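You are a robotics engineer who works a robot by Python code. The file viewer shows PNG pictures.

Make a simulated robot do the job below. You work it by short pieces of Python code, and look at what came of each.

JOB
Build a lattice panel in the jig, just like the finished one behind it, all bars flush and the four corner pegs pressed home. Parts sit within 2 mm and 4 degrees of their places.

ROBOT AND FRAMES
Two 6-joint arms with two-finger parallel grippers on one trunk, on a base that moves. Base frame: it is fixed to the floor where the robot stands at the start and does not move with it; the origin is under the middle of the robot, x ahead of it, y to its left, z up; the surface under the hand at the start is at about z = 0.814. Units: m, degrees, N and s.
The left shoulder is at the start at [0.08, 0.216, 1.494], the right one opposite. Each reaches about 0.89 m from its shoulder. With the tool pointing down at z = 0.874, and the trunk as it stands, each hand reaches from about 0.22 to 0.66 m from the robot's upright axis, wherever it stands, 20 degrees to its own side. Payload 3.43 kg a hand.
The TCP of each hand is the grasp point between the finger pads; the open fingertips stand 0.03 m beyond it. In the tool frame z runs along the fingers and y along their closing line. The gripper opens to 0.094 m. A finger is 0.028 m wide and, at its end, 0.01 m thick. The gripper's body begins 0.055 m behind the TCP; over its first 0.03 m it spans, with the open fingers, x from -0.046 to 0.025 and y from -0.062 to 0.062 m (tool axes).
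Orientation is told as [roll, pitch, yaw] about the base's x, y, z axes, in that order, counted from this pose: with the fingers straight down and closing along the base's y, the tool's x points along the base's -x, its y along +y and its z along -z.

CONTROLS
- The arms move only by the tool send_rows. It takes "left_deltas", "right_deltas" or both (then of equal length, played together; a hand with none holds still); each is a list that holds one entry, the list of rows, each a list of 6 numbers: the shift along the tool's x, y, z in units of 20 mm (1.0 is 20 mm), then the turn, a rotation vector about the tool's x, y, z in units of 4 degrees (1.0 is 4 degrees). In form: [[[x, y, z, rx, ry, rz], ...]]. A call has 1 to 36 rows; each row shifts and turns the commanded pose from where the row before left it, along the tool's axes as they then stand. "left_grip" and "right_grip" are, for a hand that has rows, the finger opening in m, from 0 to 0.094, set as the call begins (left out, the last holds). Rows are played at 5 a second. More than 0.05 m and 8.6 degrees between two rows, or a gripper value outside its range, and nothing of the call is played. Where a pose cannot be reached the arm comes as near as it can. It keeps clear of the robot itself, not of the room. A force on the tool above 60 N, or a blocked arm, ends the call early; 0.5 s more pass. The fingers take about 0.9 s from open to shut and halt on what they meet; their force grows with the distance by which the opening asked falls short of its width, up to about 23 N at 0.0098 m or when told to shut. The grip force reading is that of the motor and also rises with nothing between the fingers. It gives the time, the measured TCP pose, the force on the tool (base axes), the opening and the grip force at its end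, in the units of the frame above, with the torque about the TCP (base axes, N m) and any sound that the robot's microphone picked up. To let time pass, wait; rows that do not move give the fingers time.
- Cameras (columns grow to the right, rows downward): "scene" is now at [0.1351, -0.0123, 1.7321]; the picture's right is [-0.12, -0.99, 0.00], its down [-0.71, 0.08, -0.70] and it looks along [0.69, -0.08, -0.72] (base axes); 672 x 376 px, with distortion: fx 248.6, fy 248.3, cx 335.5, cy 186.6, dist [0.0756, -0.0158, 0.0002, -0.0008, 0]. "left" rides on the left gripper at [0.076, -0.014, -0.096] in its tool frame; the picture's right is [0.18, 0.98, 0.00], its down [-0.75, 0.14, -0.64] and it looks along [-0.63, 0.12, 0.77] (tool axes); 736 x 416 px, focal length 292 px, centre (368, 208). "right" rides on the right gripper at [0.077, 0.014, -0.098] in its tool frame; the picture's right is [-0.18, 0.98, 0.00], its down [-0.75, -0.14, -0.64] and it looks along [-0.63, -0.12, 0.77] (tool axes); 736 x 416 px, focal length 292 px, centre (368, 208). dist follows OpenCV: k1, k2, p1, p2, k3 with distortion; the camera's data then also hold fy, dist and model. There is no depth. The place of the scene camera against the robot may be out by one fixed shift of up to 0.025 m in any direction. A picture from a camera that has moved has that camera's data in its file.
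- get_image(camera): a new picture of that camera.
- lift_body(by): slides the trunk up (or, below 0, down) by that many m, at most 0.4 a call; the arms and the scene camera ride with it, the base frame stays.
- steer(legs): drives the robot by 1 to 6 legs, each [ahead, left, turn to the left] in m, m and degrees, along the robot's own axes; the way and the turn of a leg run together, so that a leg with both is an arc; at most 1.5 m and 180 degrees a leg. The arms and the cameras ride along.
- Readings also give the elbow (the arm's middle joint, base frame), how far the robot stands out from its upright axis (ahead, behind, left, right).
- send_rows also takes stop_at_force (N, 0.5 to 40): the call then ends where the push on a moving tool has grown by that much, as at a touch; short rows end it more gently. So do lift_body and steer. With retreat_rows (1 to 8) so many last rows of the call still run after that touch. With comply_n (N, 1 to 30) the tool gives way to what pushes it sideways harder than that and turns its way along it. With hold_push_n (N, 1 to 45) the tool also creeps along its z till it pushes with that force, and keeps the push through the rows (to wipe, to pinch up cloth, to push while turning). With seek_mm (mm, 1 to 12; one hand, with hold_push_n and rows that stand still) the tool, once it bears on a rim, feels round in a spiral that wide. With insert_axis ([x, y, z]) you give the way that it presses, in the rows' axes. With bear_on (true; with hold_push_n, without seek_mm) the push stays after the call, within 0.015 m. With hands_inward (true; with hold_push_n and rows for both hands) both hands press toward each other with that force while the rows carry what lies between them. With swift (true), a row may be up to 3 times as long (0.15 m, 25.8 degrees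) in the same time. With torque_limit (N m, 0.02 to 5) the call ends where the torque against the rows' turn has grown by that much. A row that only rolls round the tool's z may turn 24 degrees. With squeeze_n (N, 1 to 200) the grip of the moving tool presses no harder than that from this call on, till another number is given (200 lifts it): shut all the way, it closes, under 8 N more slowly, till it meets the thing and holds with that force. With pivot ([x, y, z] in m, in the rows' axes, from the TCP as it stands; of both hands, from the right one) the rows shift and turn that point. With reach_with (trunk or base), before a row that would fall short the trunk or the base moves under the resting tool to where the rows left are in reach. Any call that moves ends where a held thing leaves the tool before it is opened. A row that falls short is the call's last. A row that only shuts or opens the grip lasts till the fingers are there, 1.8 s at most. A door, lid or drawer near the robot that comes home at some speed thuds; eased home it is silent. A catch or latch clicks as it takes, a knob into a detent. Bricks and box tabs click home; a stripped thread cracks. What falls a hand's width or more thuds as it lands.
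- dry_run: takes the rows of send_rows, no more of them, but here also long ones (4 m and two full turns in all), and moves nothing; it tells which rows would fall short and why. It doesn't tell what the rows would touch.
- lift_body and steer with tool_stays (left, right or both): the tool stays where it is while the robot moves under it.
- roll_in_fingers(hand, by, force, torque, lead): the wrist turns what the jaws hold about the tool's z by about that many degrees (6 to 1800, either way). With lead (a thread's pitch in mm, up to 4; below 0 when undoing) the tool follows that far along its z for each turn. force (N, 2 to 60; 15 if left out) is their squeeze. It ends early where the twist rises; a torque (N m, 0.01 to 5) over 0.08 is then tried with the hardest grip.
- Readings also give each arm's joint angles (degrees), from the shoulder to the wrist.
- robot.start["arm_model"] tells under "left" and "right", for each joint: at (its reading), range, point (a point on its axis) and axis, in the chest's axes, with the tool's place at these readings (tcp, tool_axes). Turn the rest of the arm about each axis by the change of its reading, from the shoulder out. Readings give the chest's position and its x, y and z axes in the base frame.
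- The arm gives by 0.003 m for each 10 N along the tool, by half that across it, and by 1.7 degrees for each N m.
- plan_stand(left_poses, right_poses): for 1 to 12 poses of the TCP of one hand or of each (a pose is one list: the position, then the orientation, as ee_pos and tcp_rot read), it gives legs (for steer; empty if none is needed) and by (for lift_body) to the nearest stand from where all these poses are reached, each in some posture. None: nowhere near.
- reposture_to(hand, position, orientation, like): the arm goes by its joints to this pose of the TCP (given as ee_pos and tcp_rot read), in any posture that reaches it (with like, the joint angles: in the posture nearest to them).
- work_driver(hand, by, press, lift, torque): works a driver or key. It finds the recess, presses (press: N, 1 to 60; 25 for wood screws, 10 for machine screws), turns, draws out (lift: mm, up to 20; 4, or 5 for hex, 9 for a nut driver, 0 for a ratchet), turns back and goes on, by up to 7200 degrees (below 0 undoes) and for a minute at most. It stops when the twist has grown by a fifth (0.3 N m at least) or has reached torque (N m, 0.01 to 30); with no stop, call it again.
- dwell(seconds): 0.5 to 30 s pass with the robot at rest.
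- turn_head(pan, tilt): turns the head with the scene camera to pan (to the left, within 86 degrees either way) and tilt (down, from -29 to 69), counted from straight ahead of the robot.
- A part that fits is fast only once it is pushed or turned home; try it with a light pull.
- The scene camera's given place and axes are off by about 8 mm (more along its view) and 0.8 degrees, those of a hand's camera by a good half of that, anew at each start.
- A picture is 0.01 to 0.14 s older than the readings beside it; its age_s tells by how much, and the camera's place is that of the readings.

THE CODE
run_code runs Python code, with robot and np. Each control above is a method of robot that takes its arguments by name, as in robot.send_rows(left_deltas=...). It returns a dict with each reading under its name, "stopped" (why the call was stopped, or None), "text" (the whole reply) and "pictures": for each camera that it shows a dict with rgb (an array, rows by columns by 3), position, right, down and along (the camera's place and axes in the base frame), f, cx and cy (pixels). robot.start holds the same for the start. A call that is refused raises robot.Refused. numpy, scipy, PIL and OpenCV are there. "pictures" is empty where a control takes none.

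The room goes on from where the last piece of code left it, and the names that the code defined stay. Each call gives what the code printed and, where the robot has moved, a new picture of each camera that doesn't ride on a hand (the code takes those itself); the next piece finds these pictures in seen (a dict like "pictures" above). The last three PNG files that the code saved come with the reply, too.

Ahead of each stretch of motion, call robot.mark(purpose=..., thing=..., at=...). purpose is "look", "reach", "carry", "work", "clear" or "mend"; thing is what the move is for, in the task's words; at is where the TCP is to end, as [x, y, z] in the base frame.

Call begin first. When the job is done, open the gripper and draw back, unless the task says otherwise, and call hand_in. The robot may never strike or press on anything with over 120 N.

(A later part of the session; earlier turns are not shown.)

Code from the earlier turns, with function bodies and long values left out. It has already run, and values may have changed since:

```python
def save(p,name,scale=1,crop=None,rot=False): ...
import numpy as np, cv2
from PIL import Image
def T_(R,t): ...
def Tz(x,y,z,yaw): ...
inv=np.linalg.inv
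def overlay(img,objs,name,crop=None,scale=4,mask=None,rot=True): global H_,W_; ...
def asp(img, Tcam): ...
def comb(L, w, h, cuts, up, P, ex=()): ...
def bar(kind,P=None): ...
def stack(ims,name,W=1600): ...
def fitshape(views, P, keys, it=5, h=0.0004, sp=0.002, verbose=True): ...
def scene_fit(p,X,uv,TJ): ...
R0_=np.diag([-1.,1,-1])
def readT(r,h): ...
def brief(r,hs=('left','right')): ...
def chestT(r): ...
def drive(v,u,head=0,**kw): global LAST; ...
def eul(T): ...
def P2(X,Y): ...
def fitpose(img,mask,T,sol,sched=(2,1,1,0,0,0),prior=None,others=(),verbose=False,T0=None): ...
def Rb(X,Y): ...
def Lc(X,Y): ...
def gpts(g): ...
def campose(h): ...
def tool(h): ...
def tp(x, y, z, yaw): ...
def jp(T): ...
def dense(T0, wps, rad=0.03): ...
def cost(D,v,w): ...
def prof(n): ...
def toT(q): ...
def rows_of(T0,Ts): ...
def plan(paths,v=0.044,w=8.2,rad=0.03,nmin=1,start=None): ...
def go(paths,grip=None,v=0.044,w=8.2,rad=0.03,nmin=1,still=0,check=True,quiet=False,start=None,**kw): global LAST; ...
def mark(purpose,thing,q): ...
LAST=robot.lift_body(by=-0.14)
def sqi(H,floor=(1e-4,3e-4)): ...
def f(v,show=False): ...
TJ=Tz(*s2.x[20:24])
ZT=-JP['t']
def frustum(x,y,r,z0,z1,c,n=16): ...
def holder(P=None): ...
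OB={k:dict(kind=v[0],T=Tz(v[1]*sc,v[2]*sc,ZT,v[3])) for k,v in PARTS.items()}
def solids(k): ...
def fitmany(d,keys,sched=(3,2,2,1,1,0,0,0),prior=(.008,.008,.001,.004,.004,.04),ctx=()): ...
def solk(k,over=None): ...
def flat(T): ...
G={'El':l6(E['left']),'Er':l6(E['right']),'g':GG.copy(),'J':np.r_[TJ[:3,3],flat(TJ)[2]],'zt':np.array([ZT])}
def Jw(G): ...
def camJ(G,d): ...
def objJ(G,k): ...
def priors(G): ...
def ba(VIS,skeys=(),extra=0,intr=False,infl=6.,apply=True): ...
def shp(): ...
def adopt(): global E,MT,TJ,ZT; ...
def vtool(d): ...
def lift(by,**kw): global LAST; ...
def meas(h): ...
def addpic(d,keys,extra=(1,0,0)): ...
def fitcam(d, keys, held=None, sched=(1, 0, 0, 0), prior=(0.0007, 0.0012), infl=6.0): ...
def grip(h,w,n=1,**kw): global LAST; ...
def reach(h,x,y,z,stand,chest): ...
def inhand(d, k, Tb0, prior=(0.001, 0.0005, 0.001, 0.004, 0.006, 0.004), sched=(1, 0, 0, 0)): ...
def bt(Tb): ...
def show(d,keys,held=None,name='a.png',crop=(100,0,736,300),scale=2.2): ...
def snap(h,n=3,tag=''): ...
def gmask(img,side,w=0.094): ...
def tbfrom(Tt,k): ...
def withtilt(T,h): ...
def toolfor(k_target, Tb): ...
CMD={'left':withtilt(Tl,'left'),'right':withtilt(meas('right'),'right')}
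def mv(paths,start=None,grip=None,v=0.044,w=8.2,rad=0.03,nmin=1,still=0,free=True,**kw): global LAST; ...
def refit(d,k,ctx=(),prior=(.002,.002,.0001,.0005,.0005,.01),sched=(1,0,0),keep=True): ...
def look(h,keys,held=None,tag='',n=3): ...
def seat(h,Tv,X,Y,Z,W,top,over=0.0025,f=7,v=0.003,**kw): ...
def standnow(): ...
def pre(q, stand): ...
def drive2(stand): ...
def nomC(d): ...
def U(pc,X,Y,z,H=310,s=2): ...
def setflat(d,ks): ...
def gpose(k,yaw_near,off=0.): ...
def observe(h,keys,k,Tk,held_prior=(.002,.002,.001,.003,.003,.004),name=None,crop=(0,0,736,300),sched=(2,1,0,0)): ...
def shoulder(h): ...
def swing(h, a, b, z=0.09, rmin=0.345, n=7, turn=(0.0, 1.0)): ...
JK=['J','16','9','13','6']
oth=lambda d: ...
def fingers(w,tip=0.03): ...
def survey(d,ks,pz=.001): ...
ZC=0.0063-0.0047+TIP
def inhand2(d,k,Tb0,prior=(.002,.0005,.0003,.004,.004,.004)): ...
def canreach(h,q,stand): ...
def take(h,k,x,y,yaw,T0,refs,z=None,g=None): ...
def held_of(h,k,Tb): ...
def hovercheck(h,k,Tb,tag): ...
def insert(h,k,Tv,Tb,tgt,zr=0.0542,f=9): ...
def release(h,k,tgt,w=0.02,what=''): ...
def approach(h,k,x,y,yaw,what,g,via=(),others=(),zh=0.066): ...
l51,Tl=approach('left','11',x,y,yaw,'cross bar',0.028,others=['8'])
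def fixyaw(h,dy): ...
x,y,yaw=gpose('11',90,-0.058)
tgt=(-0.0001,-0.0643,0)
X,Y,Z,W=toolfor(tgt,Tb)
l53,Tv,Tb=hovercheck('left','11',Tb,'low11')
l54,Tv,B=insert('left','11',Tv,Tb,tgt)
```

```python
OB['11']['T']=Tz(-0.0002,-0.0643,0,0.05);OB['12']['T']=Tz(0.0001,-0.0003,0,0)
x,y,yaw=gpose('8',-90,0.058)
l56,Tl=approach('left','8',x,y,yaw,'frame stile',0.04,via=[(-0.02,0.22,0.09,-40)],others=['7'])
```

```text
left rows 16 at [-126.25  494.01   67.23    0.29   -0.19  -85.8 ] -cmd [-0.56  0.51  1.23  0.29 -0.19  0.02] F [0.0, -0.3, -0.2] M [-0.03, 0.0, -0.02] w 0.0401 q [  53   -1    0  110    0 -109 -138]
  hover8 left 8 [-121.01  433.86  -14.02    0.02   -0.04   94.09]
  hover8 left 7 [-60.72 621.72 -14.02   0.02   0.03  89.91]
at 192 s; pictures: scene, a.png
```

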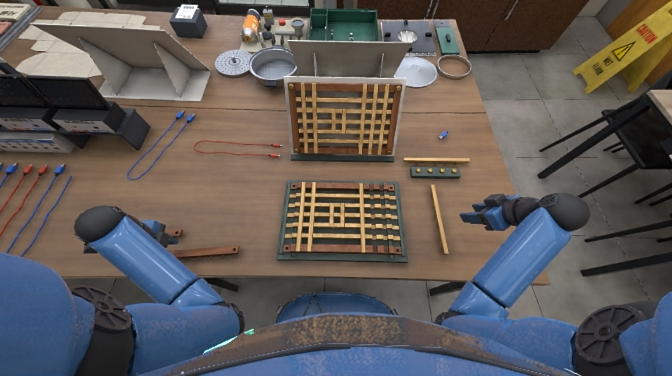

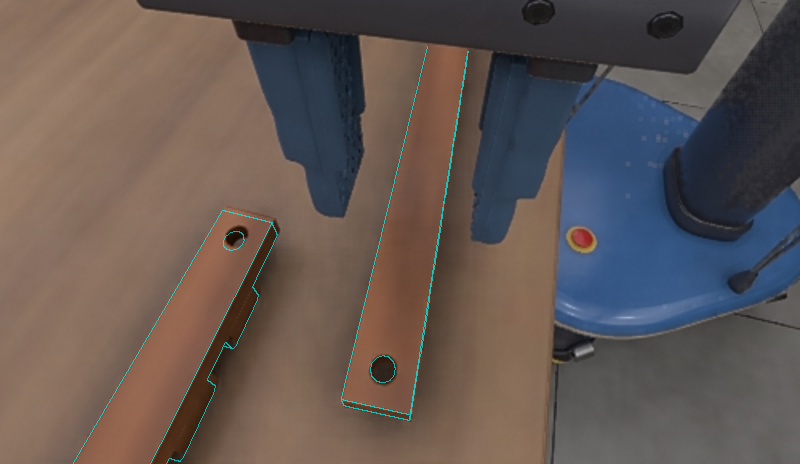

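```python
x,y,yaw=gpose('8',-90,0.058)
l57,Tb=take('left','8',x,y,yaw,Tl,['8'],z=ZC-0.0007)
tgt=(-0.0001,-0.1694,0);X,Y,Z,W=toolfor((tgt[0],tgt[1],180),Tb);print(X,Y,Z,W);tgt=(tgt[0],tgt[1],180)
mark('carry','frame stile',(X,Y,0.0545))
r=mv({'left':[(x,y,0.093,yaw),(-0.03,0.25,0.097,-50),(X,Y+0.04,0.097,W-3),(X,Y,0.092,W),(X,Y,Z+0.028,W)]},rad=0.03)
l58,Tv,Tb=hovercheck('left','8',Tb,'low8')
d_,T_o=observe('right',JK+['15'],'8',inv(TJ)@Tv@Tb,held_prior=(.001,.0003,.002,.003,.01,.001),name='a.png',crop=(400,40,736,290))
show(l58,JK,held_of('left','8',Tb),name='b.png',crop=(150,0,600,290),scale=1.8)
```

```text
left rows 4 at [-124.67  491.73   33.55    0.19   -0.17  -85.7 ] -cmd [ 0.06  0.4  -0.13  0.19 -0.17  0.23] F [0.5, -0.2, 0.0] M [0.01, -0.01, 0.0] w 0.0401 q [  52   -2    0  105    0 -103 -138]
  look at8 [-123.93  491.75   33.58    0.2    -0.21  -85.74] meas [-124.67  491.73   33.55    0.19   -0.17  -85.7 ] q 4.4 2656
[ 57.77  -1.55 -47.83   0.2   -0.2  179.83] overlap 6.42
grip left 0.0212 22.9 F [-1.0, 0.7, -0.1] M [0.02, 0.04, -0.03] None 
-0.057870000000000005 -0.1694 0.04783 0
left rows 19 at [ -57.77 -167.41   75.82    0.12   -0.09    0.06] -cmd [ 0.1   1.99 -0.01  0.12 -0.09  0.06] F [0.1, 0.3, -1.0] M [0.0, 0.02, 0.02] w 0.021 q [ -54   21    0   83    0 -104   54]
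  look low8 [ -57.99 -167.94   76.      0.23   -0.1     0.08] meas [ -57.77 -167.41   75.82    0.12   -0.09    0.06] q 7.2 34731
  inhand [ 57.93  -0.16 -47.74   0.13  -0.35 179.95] bar [   0.02 -167.67   28.27   -0.23    0.1  -179.92]
  observed 8 [  -0.07 -167.88   27.91   -0.8    -0.24 -179.99] 4.1 cam [-1.43 -1.75 -0.86  0.06 -0.01  0.02]
at 198 s; pictures: scene, a.png, b.png
```

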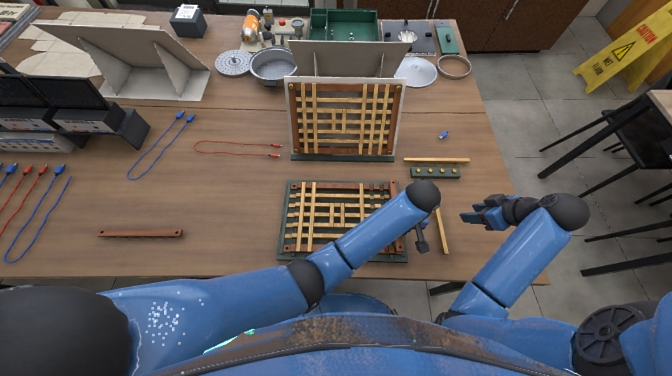

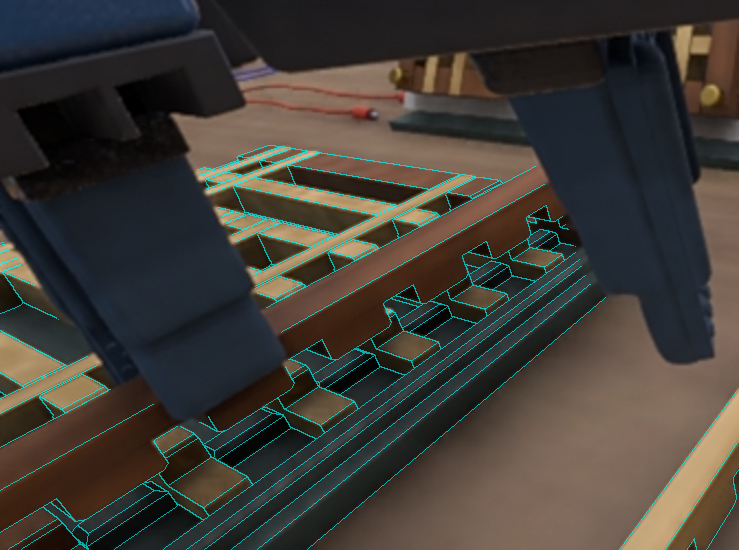

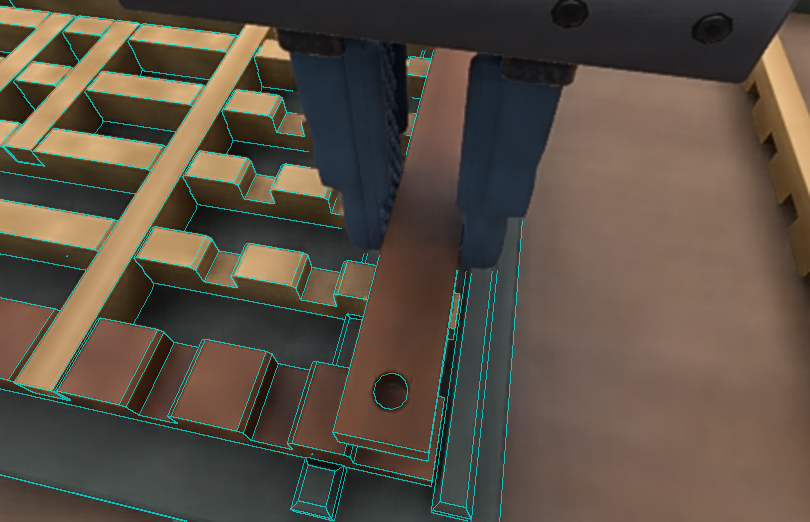

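```python
l59,Tv,B=insert('left','8',Tv,Tb,tgt,zr=0.0540)
d_,T_o=observe('right',JK+['15'],'8',inv(TJ)@Tv@Tb,held_prior=(.001,.0003,.002,.003,.01,.001))
```

```text
left rows 10 at [ -58.12 -170.08   55.41    0.28   -0.2     0.01] -cmd [-0.24  0.28  1.58  0.28 -0.2   0.09] F [0.5, 4.1, 5.4] M [0.1, -0.01, -0.06] w 0.021 q [ -55   21    0   79    0 -100   55]
  look seat8 [ -58.12 -171.14   55.58    0.29   -0.18    0.06] meas [ -58.12 -170.08   55.41    0.28   -0.2     0.01] q 6.9 33233
  bar [  -0.65 -170.88    8.28   -0.38   -0.15  179.93] inhand [ 57.32  -0.04 -47.48  -0.09  -0.33 179.87]
  observed 8 [   0.37 -171.1     7.9    -1.22    0.05  180.  ] 4.5 cam [-1.22 -1.75 -0.25  0.08  0.04  0.04]
at 201 s; pictures: scene
```

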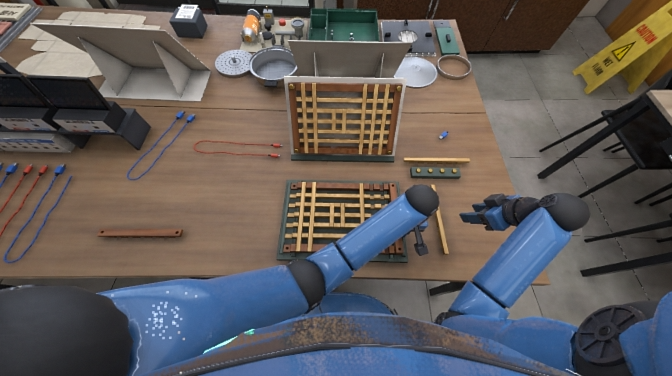

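```python
def nudge(h,k,Tv,Tb,dx,dy,dz,dyaw=0):
    e=jp(Tv)/1e3
    mv({h:[(e[0]+dx,e[1]+dy,e[2]+dz,e[5]*1e3+dyaw)]},v=0.0012,start={h:Tv},free=False,still=1)
    d,Tv=look(h,JK,held_of(h,k,Tb),'seat'+k);Tb_=inhand2(d,k,Tb);B=eul(inv(TJ)@Tv@Tb_);print('  bar',B,'inhand',bt(Tb_));return d,Tv,B
l60,Tv,B=nudge('left','8',Tv,Tb,0,0.0018,0)
```

```text
left rows 3 at [ -57.5  -168.8    54.59    0.28   -0.18    0.03] -cmd [ 0.38 -0.24  0.76  0.28 -0.18  0.11] F [-0.1, 1.3, 1.3] M [0.03, -0.02, 0.03] w 0.021 q [ -54   21    0   79    0 -100   55]
  look seat8 [ -58.04 -169.64   54.16    0.28   -0.17    0.04] meas [ -57.5  -168.8    54.59    0.28   -0.18    0.03] q 7.3 33365
  bar [  -0.58 -169.67    6.65   -0.03   -0.26  179.88] inhand [ 57.32  -0.31 -47.67   0.25  -0.43 179.84]
at 201 s; pictures: scene
```

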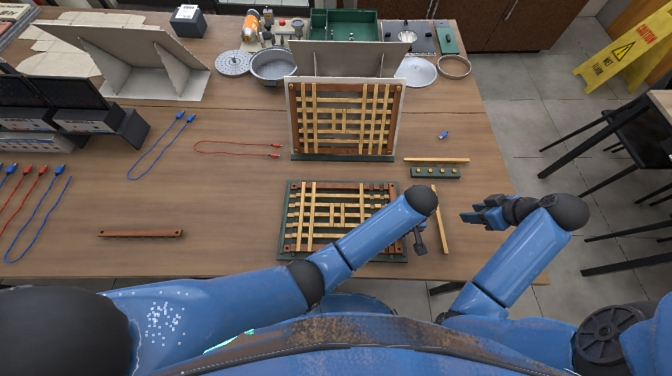

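```python
l61=release('left','8',tgt,0.03,'frame stile');d_=snap('right',3,'obs');survey(d_,['8'],.002);save(d_['img'],'a.png',3,(400,40,736,280),rot=True)
save(l61['img'],'b.png',6,(310,0,450,130),rot=True)
```

```text
grip left 0.0298 0.2 F [-0.6, 0.5, 0.7] M [0.05, 0.0, 0.0] None 
(np.float64(7.0364298512764005), 36548)
  open8 left 8 [  -0.06 -169.03    0.13    0.13    0.04 -179.85]
(np.float64(6.640201425564508), 23637)
  obs right 8 [  -0.26 -170.72    0.92   -0.47   -0.12 -179.87]
at 202 s; pictures: scene, a.png, b.png
```

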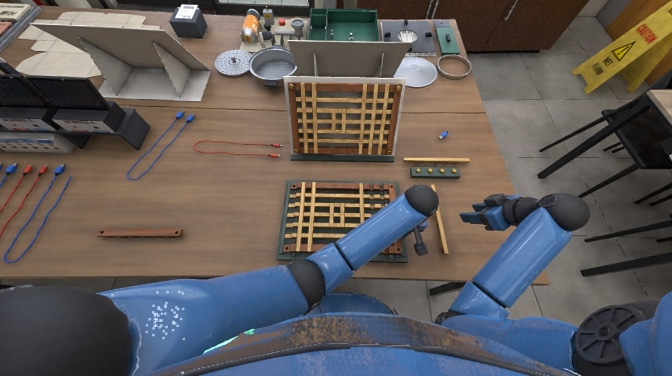

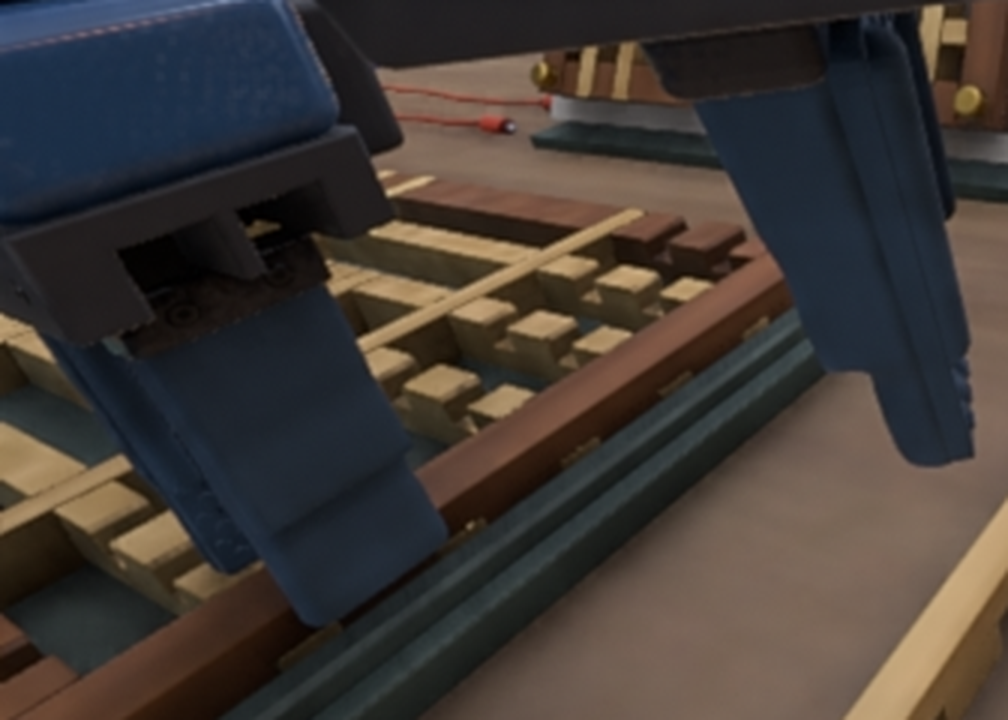

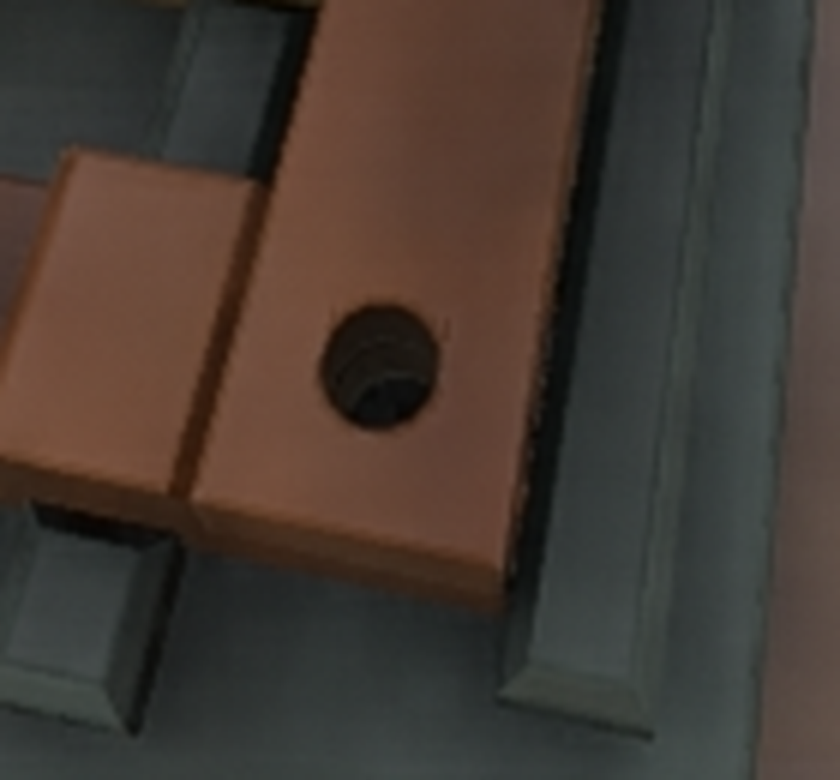

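```python
OB['8']['T']=Tz(-0.0001,-0.1692,0,180.1);OB['7']['T']=Tz(-0.061,0.6195,ZT,89.95)
x,y,yaw=gpose('7',90,-0.058)
l62,Tl=approach('left','7',x,y,yaw,'second frame stile',0.04,via=[(-0.02,0.22,0.09,48)])
```

```text
left rows 20 at [-61.71 560.4   66.07  -0.37  -0.11  89.72] -cmd [-0.66 -1.1   0.07 -0.37 -0.11 -0.23] F [-0.1, -0.1, 0.7] M [0.02, 0.02, 0.0] w 0.0398 q [  51   13    0   92    0 -105   39]
  hover7 left 7 [-62.75 621.75 -14.1    0.    -0.01  90.03]
at 206 s; pictures: scene, a.png
```

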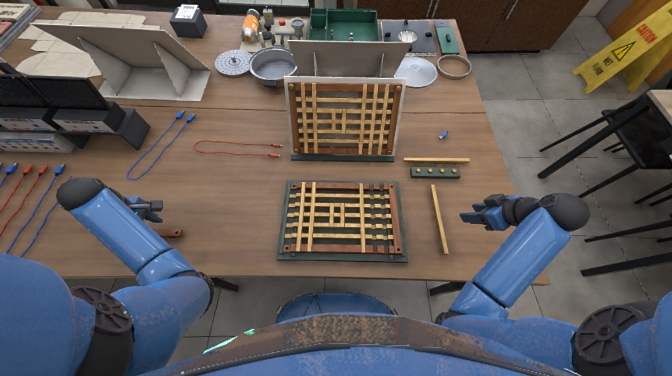

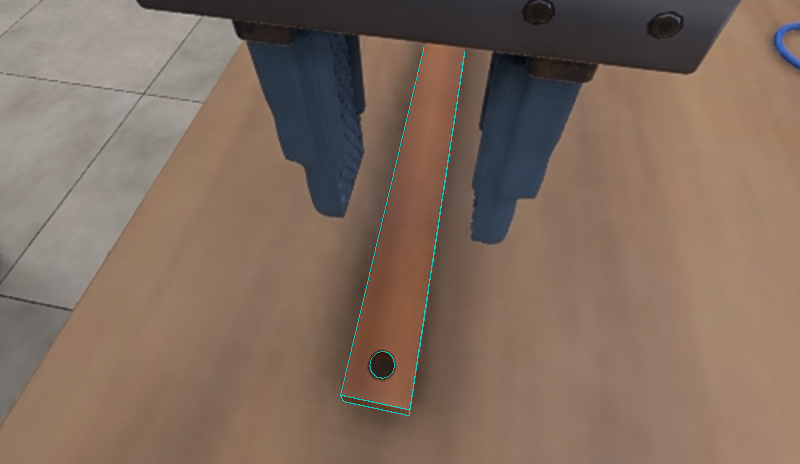

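```python
x,y,yaw=gpose('7',90,-0.058)
l63,Tb=take('left','7',x,y,yaw,Tl,['7'],z=ZC)
tgt=(-0.0001,0.1690,0);X,Y,Z,W=toolfor(tgt,Tb);print(X,Y,Z,W)
mark('carry','second frame stile',(X,Y,0.0545))
r=mv({'left':[(x,y,0.09,yaw),(-0.035,0.35,0.093,45),(X,Y+0.02,0.093,W+3),(X,Y,0.088,W),(X,Y,Z+0.028,W)]},rad=0.03)
l64,Tv,Tb=hovercheck('left','7',Tb,'low7')
show(l64,JK,held_of('left','7',Tb),name='b.png',crop=(150,0,600,290),scale=1.8)
```

```text
left rows 4 at [-62.17 563.56  35.53  -0.35  -0.06  90.23] -cmd [ 0.07 -1.01  0.28 -0.35 -0.06 -0.03] F [0.7, 0.1, 0.1] M [0.02, 0.01, 0.02] w 0.0398 q [  52   13    0   87    0 -100   39]
  look at7 [-62.71 563.52  35.62  -0.31  -0.06  90.25] meas [-62.17 563.56  35.53  -0.35  -0.06  90.23] q 5.3 2629
[ 58.17   0.05 -49.74   0.31   0.06  -0.22] overlap 4.38
grip left 0.0212 22.9 F [-0.8, -0.9, -0.1] M [-0.02, 0.01, -0.01] None 
-0.05827 0.169 0.04974 0
left rows 14 at [-58.44 166.88  76.55   0.24  -0.2    0.15] -cmd [-0.17 -2.12 -1.19  0.24 -0.2   0.15] F [0.2, -0.1, -0.9] M [-0.02, 0.0, 0.02] w 0.0212 q [ -11  -10    0  121    0 -110   12]
  look low7 [-58.09 166.5   76.76   0.25  -0.16   0.16] meas [-58.44 166.88  76.55   0.24  -0.2    0.15] q 7.9 29444
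  inhand [ 57.95  -0.22 -49.47   0.03   0.55  -0.27] bar [ -0.01 166.88  27.18   0.25  -0.16   0.16]
at 212 s; pictures: scene, b.png
```

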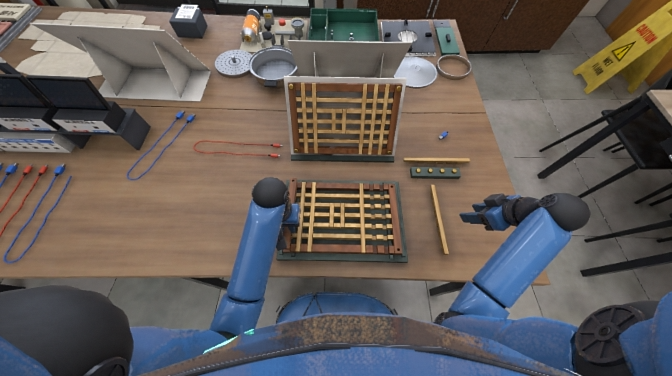

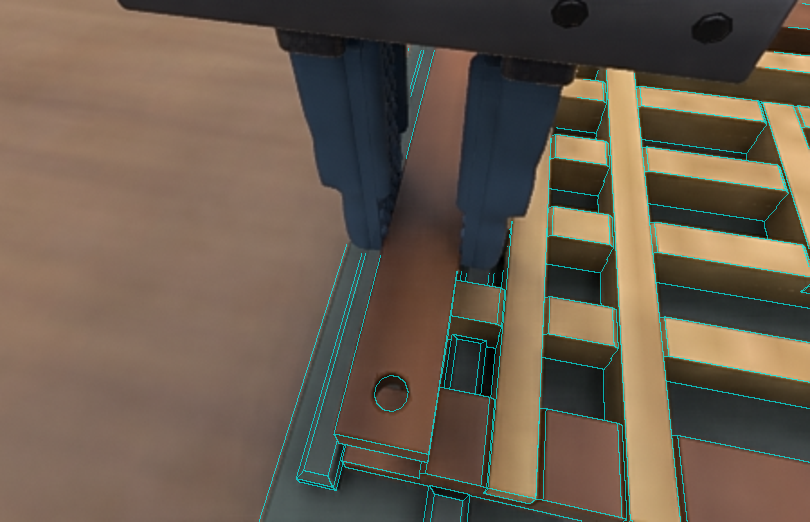

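```python
l65,Tv,B=insert('left','7',Tv,Tb,(tgt[0],tgt[1],0.08),zr=0.0542)
```

```text
left rows 10 at [-57.5  169.59  55.31   0.19  -0.21   0.2 ] -cmd [ 0.76 -1.3   0.42  0.19 -0.21  0.28] F [0.0, 0.0, 1.1] M [-0.01, -0.07, -0.08] w 0.0212 q [ -11  -11    0  118    0 -106   11]
  look seat7 [-58.48 169.31  56.3    0.3   -0.17   0.21] meas [-57.5  169.59  55.31   0.19  -0.21   0.2 ] q 7.9 28048
  bar [ -0.33 169.66   6.58   0.61   0.08   0.17] inhand [ 58.    -0.13 -49.9    0.31   0.25  -0.05]
at 214 s; pictures: scene
```

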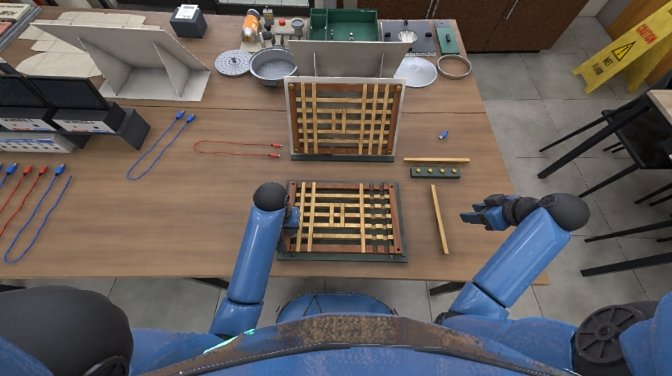

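```python
l66,Tv,B=nudge('left','7',Tv,Tb,0,-0.0007,-0.0006,-0.15)
if B[2]<6.3:
    l67=release('left','7',tgt,0.03,'second frame stile');save(l67['img'],'b.png',4,(260,0,500,160),rot=True)
```

```text
left rows 2 at [-57.91 169.49  54.26   0.02   0.    -0.17] -cmd [ 0.35 -0.69 -0.02  0.02  0.    0.06] F [-0.3, -1.4, 3.4] M [-0.04, 0.12, 0.09] w 0.0212 q [ -10  -11    0  118    0 -106   10]
  look seat7 [-58.38 169.25  56.12   0.11  -0.03  -0.14] meas [-57.91 169.49  54.26   0.02   0.    -0.17] q 7.8 28033
  bar [ -0.23 169.     6.18   0.4    0.06  -0.25] inhand [ 58.12  -0.2  -49.97   0.29   0.09  -0.11]
grip left 0.03 0.0 F [-0.1, -0.2, -0.3] M [0.03, -0.02, 0.02] None 
(np.float64(7.587919656115959), 30729)
  open7 left 7 [ -0.33 169.13   0.38  -0.09   0.32   0.11]
at 216 s; pictures: scene, b.png
```

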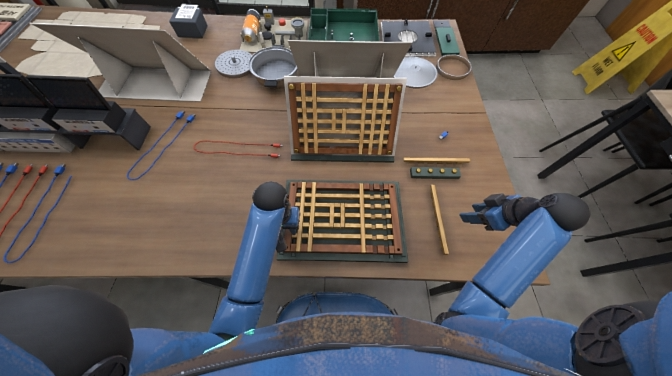

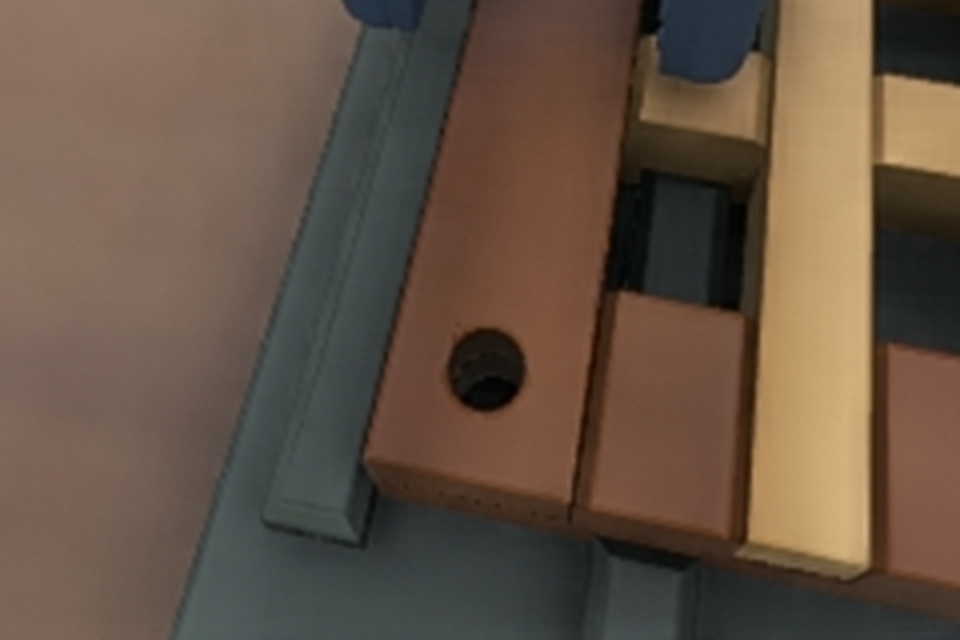

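```python
OB['7']['T']=Tz(-0.0002,0.1690,0,0.0)
CMD['right']=withtilt(meas('right'),'right');e=jp(CMD['right']);CMD['right']=toT(np.r_[e[:3]/1e3,e[5],0,-25.1])
x,y,yaw=gpose('15',0,-0.066);print(x,y,yaw)
mark('reach','cross bar (right hand); the left hand draws back',(x,y,ZC))
r=mv({'left':[(X,Y,0.088,0),(-0.04,0.42,0.11,-50,0,-25)],'right':[(x,y,0.085,yaw),(x,y,0.066,yaw)]},rad=0.025,grip={'right':0.028})
r1=snap('right',3,'hover15');Tr=fitcam(r1,JK);print(jp(Tr),jp(meas('right')))
o=fitmany(r1,['15'],sched=(2,1,1,1,0,0,0,0),prior=(.004,.004,.0001,.001,.001,.03));setflat(r1,['15'])
show(r1,JK+['15'],crop=(100,0,736,290),scale=1.8)
lo=snap('left',2,'park');save(lo['img'],'b.png',1.5,(0,0,736,310),rot=True)
```

```text
-0.05839919381741963 -0.3160487289170155 0.016701386289787467
left rows 10 at [-39.66 419.56 109.94   0.26 -25.09 -50.11] -cmd [ 0.34 -0.44 -0.06  0.26 -0.09 -0.11] F [0.1, 0.7, 0.7] M [0.02, 0.04, 0.0] w 0.03 q [  48    2    0  111   28 -114  -87]
right rows 10 at [ -57.71 -317.06   65.91    0.11   -0.17    0.04] -cmd [ 0.69 -1.01 -0.09  0.11 -0.17  0.02] F [-0.1, 0.3, 0.3] M [0.01, 0.0, 0.0] w 0.0284 q [  21   -8    0  117    0 -109  -21]
[ -58.96 -317.68   65.58    0.19   -0.23    0.03] [ -57.71 -317.06   65.91    0.11   -0.17    0.04]
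  hover15 right 15 [   6.96 -315.91  -14.      0.15   -0.06    0.15]
at 219 s; pictures: scene, a.png, b.png
```

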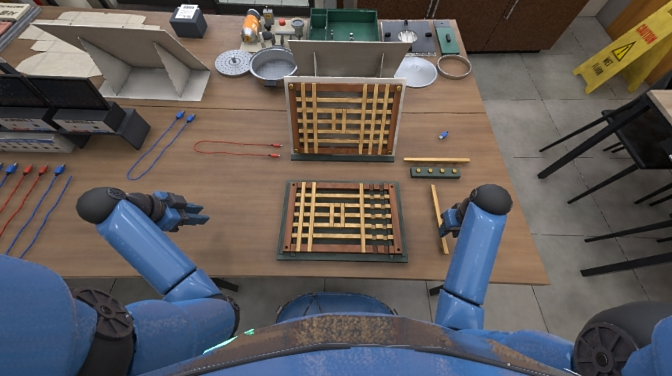

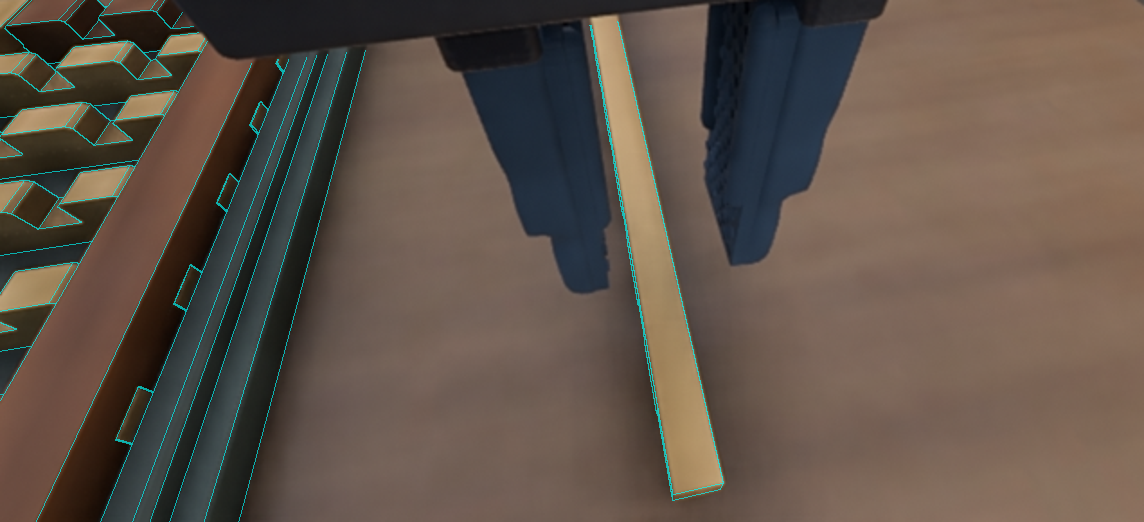

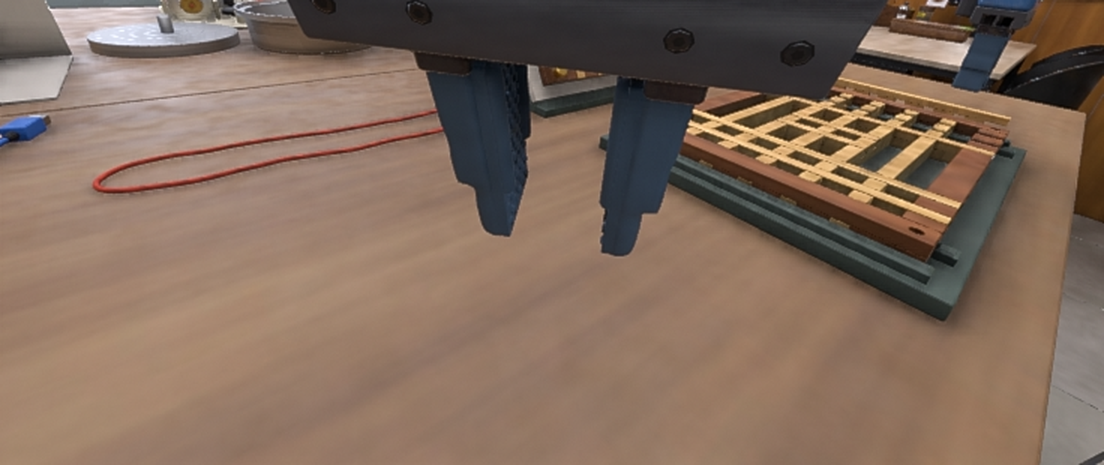

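```python
x,y,yaw=gpose('15',0,-0.068)
r2,Tb=take('right','15',x,y,yaw,Tr,JK+['15'],z=ZC)
tgt=(-0.0001,-0.0992,0);X,Y,Z,W=toolfor(tgt,Tb);print(X,Y,Z,W)
mark('carry','cross bar',(X,Y,0.0545))
r=mv({'right':[(x,y,0.092,yaw),(X,Y,0.092,W),(X,Y,Z+0.028,W)]},rad=0.025,v=0.035)
r3,Tv,Tb=hovercheck('right','15',Tb,'low15')
show(r3,JK,held_of('right','15',Tb),name='b.png',crop=(150,0,600,290),scale=1.8)
```

```text
right rows 4 at [ -60.5  -316.51   35.44    0.08   -0.12    0.01] -cmd [-0.19 -1.79 -0.25  0.08 -0.12 -0.13] F [-0.2, 1.3, 0.7] M [0.01, -0.01, 0.0] w 0.0284 q [  21   -9    0  112    0 -103  -21]
  look at15 [ -60.55 -316.39   34.85    0.08   -0.25    0.02] meas [ -60.5  -316.51   35.44    0.08   -0.12    0.01] q 5.1 15022
[ 67.29   0.39 -49.2   -0.08   0.25   0.13] overlap 5.15
grip right 0.0112 23.0 F [0.1, -0.8, 1.0] M [0.0, 0.01, -0.02] None 
-0.06739 -0.0992 0.0492 0
right rows 10 at [ -67.25 -100.23   78.2     0.15   -0.09   -0.03] -cmd [ 0.14 -1.03  1.    0.15 -0.09 -0.03] F [-0.3, -0.7, 0.2] M [0.0, 0.03, -0.02] w 0.0112 q [ -22   -9    0  119    0 -111   22]
  look low15 [ -66.96 -100.32   77.46    0.09   -0.06   -0.04] meas [ -67.25 -100.23   78.2     0.15   -0.09   -0.03] q 5.5 36655
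  inhand [ 67.25   0.26 -49.6    0.21   0.08   0.21] bar [   0.34 -100.3    28.34    0.09   -0.06   -0.04]
at 223 s; pictures: scene, b.png
```

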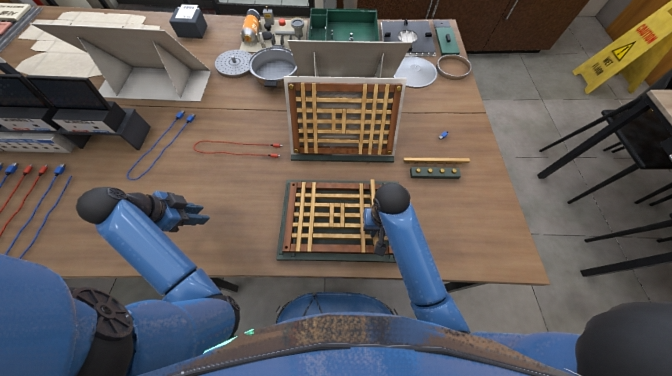

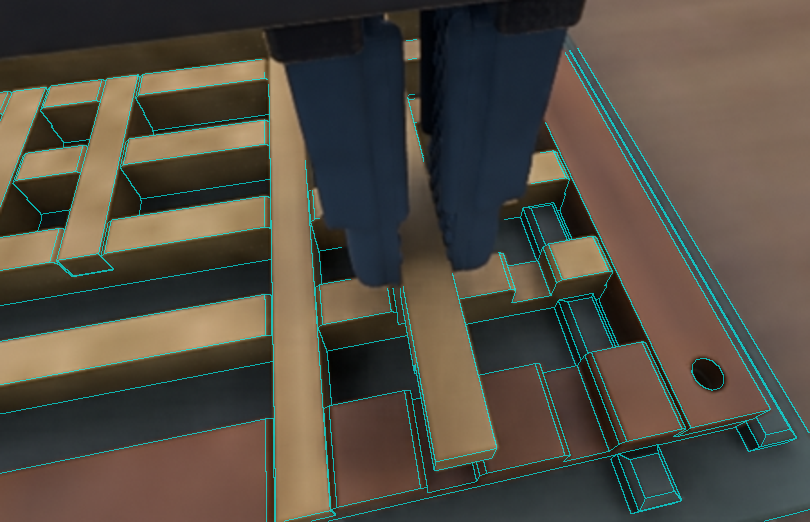

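```python
r4,Tv,B=insert('right','15',Tv,Tb,(tgt[0],tgt[1]-0.0001,-0.04))
if B[2]<6.6 and abs(LAST['right_force'][2])<3:
    r5=release('right','15',tgt,what='cross bar');show(r5,JK,None,crop=(200,0,600,290),scale=1.8)
```

```text
right rows 10 at [-66.57 -98.69  54.04   0.14  -0.08   0.01] -cmd [ 1.17 -0.3  -0.14  0.14 -0.08  0.01] F [0.3, -0.6, 0.8] M [0.01, 0.0, 0.02] w 0.0112 q [ -22   -9    0  116    0 -106   22]
  look seat15 [-67.33 -99.59  53.87   0.08  -0.05  -0.03] meas [-66.57 -98.69  54.04   0.14  -0.08   0.01] q 5.3 34180
  bar [ -0.18 -99.37   4.63   0.29   0.18   0.11] inhand [ 67.11   0.18 -49.3    0.2    0.23   0.14]
grip right 0.0198 0.1 F [-0.3, 0.2, 0.9] M [0.02, 0.02, -0.01] None 
(np.float64(5.207563141967335), 36023)
  open15 right 15 [  0.04 -99.59  -0.78   0.02   0.1   -0.13]
at 226 s; pictures: scene, a.png
```

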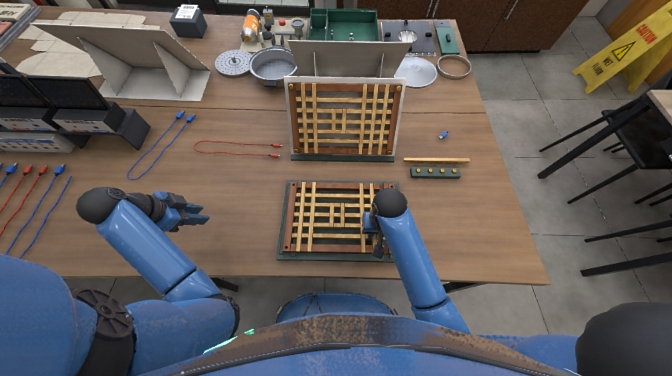

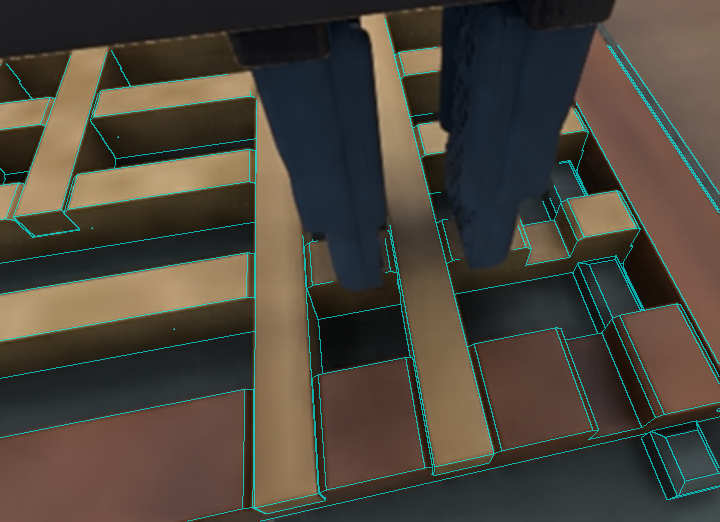

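```python
OB['15']['T']=Tz(0,-0.0993,0,0)
x,y,yaw=gpose('14',-90);print(x,y,yaw)
r6,Tr=approach('right','14',x,y,yaw,'last cross bar',0.028,via=[(0.1,-0.29,0.09,-55)],others=['H'],zh=0.075)
```

```text
0.2334264857598774 -0.3468037565503795 -90.03092210570794
right rows 14 at [ 233.85 -347.97   76.15    0.21    0.08  -90.14] -cmd [ 0.42 -1.17  1.15  0.21  0.08 -0.11] F [-0.5, -0.4, -0.2] M [0.01, 0.0, -0.01] w 0.0278 q [ 14  42   0  46   0 -89  76]
  hover14 right 14 [ 232.89 -349.1   -13.94    0.03   -0.02   89.85]
  hover14 right H [ 179.46 -335.41  -14.02   -0.04    0.09    0.13]
at 229 s; pictures: scene, a.png
```

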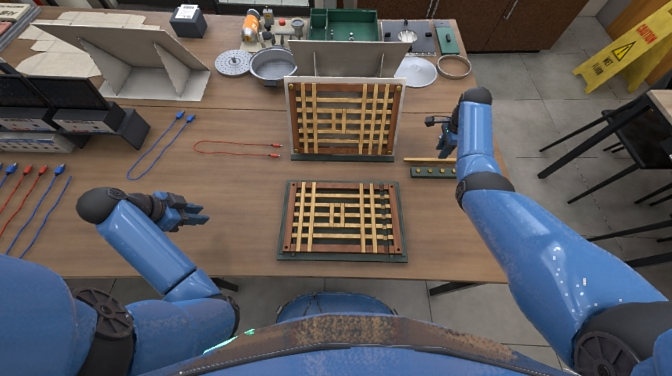

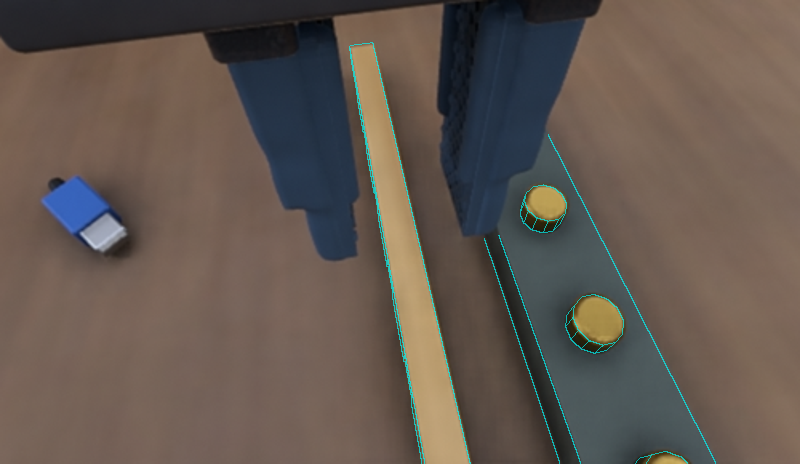

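```python
OB['14']['T']=objJ(G,'14');OB['H']['T']=objJ(G,'H')
Tr=fitcam(r6,['14','H']);print(jp(Tr),jp(meas('right')));refit(r6,'14',keep=False,sched=(0,0,0))
x,y,yaw=gpose('14',-90)
r7,Tb=take('right','14',x,y,yaw,Tr,['14','H'],z=ZC)
tgt=(-0.0001,-0.1343,180);X,Y,Z,W=toolfor(tgt,Tb);print(X,Y,Z,W)
mark('carry','last cross bar',(X,Y,0.0545))
r=mv({'right':[(x,y,0.092,yaw),(0.1,-0.27,0.093,-40),(X+0.01,Y-0.01,0.093,W-2),(X,Y,0.088,W),(X,Y,Z+0.028,W)]},rad=0.025,v=0.035)
r8,Tv=look('right',JK,held_of('right','14',Tb),'low14');print('bar',eul(inv(TJ)@Tv@Tb),bt(inhand2(r8,'14',Tb)))
d_,T_o=observe('left',JK,'14',inv(TJ)@Tv@Tb,held_prior=(.002,.0003,.001,.003,.005,.001),name='a.png',crop=(20,180,260,300))
```

```text
[ 234.24 -347.59   76.03    0.28    0.16  -90.1 ] [ 233.85 -347.97   76.15    0.21    0.08  -90.14]
  hover14 right 14 [ 233.39 -347.29  -13.95    0.     -0.01   89.9 ]
right rows 5 at [ 232.75 -345.73   34.93    0.16    0.06  -89.96] -cmd [0.03 0.58 0.38 0.16 0.06 0.  ] F [0.5, 0.1, 0.0] M [-0.01, 0.02, -0.01] w 0.0278 q [ 13  45   0  34   0 -79  76]
  look at14 [ 234.02 -345.31   35.01    0.18    0.09  -89.94] meas [ 232.75 -345.73   34.93    0.16    0.06  -89.96] q 6.1 7957
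[  1.57  -0.75 -49.06   0.18   0.09 179.91] overlap 4.99
grip right 0.0111 23.1 F [0.2, 0.6, 0.3] M [-0.01, 0.0, 0.0] None 
-0.00167 -0.1343 0.04906 0
right rows 15 at [  -1.26 -135.41   76.11    0.23   -0.11   -0.02] -cmd [ 0.41 -1.11 -0.95  0.23 -0.11 -0.02] F [0.4, -0.8, 0.0] M [0.0, 0.0, -0.03] w 0.0111 q [ -12   -1    0  111    0 -110   12]
  look low14 [  -1.32 -134.97   75.39    0.2    -0.06   -0.04] meas [  -1.26 -135.41   76.11    0.23   -0.11   -0.02] q 5.4 29125
bar [   0.3  -134.8    26.33   -0.2     0.15  179.96] [   2.77   -0.17  -49.3    -0.02    0.25 -179.87]
  observed 14 [   1.09 -134.83   26.48   -0.14    0.06  179.96] 9.2 cam [-1.4   1.48 -0.44  0.04 -0.17 -0.06]
at 235 s; pictures: scene, a.png
```

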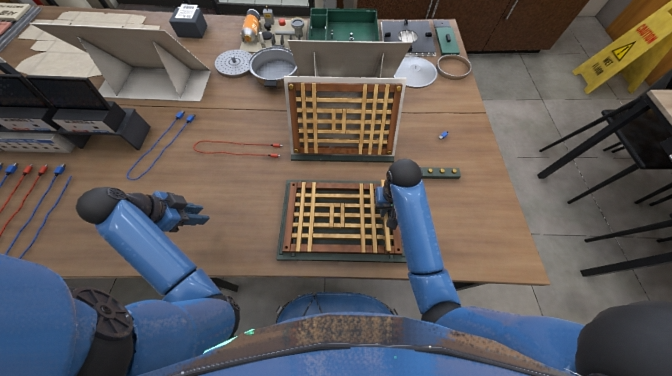

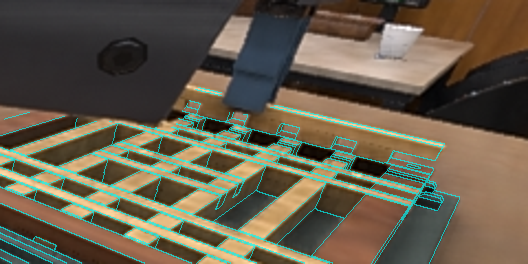

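```python
Tb=T_(R0_,[0,0,0])@Tz(0.0021,0,-0.04906,180)
r9,Tv,B=insert('right','14',Tv,Tb,tgt)
if B[2]<6.6 and abs(LAST['right_force'][2])<3:
    r10=release('right','14',tgt,what='last cross bar');show(r10,JK,None,crop=(200,0,600,290),scale=1.8)
```

```text
right rows 9 at [  -1.72 -134.17   55.37    0.14   -0.11   -0.05] -cmd [ 0.73 -0.26 -0.26  0.14 -0.11 -0.09] F [0.2, -1.4, 1.2] M [-0.04, 0.02, 0.01] w 0.0111 q [ -13   -1    0  108    0 -107   13]
  look seat14 [  -2.09 -133.77   55.77    0.17   -0.16   -0.07] meas [  -1.72 -134.17   55.37    0.14   -0.11   -0.05] q 5.0 28494
  bar [   0.2  -133.83    6.85   -0.18    0.16 -179.97] inhand [   2.16   -0.2   -48.92   -0.01    0.   -179.9 ]
at 237 s; pictures: scene
```

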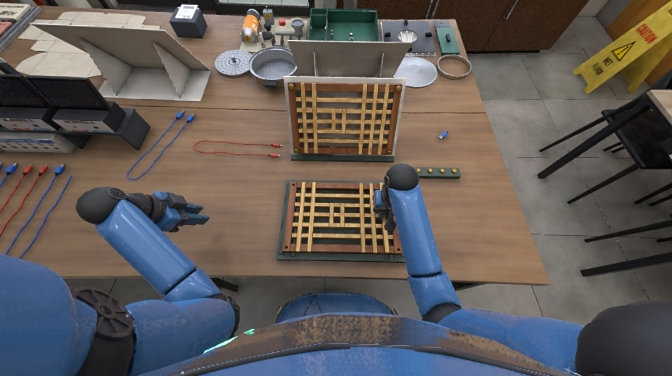

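```python
r10=release('right','14',tgt,what='last cross bar');show(r10,JK,None,crop=(200,0,600,290),scale=1.8)
lo=snap('left',3,'obs');save(lo['img'],'b.png',5,(30,100,330,270),rot=True)
```

```text
grip right 0.0199 0.0 F [0.4, -0.6, -1.0] M [-0.02, 0.0, 0.01] None 
(np.float64(5.305965897673997), 31039)
  open14 right 14 [  -0.21 -134.1    -0.77    0.07   -0.17  179.88]
at 238 s; pictures: scene, a.png, b.png
```

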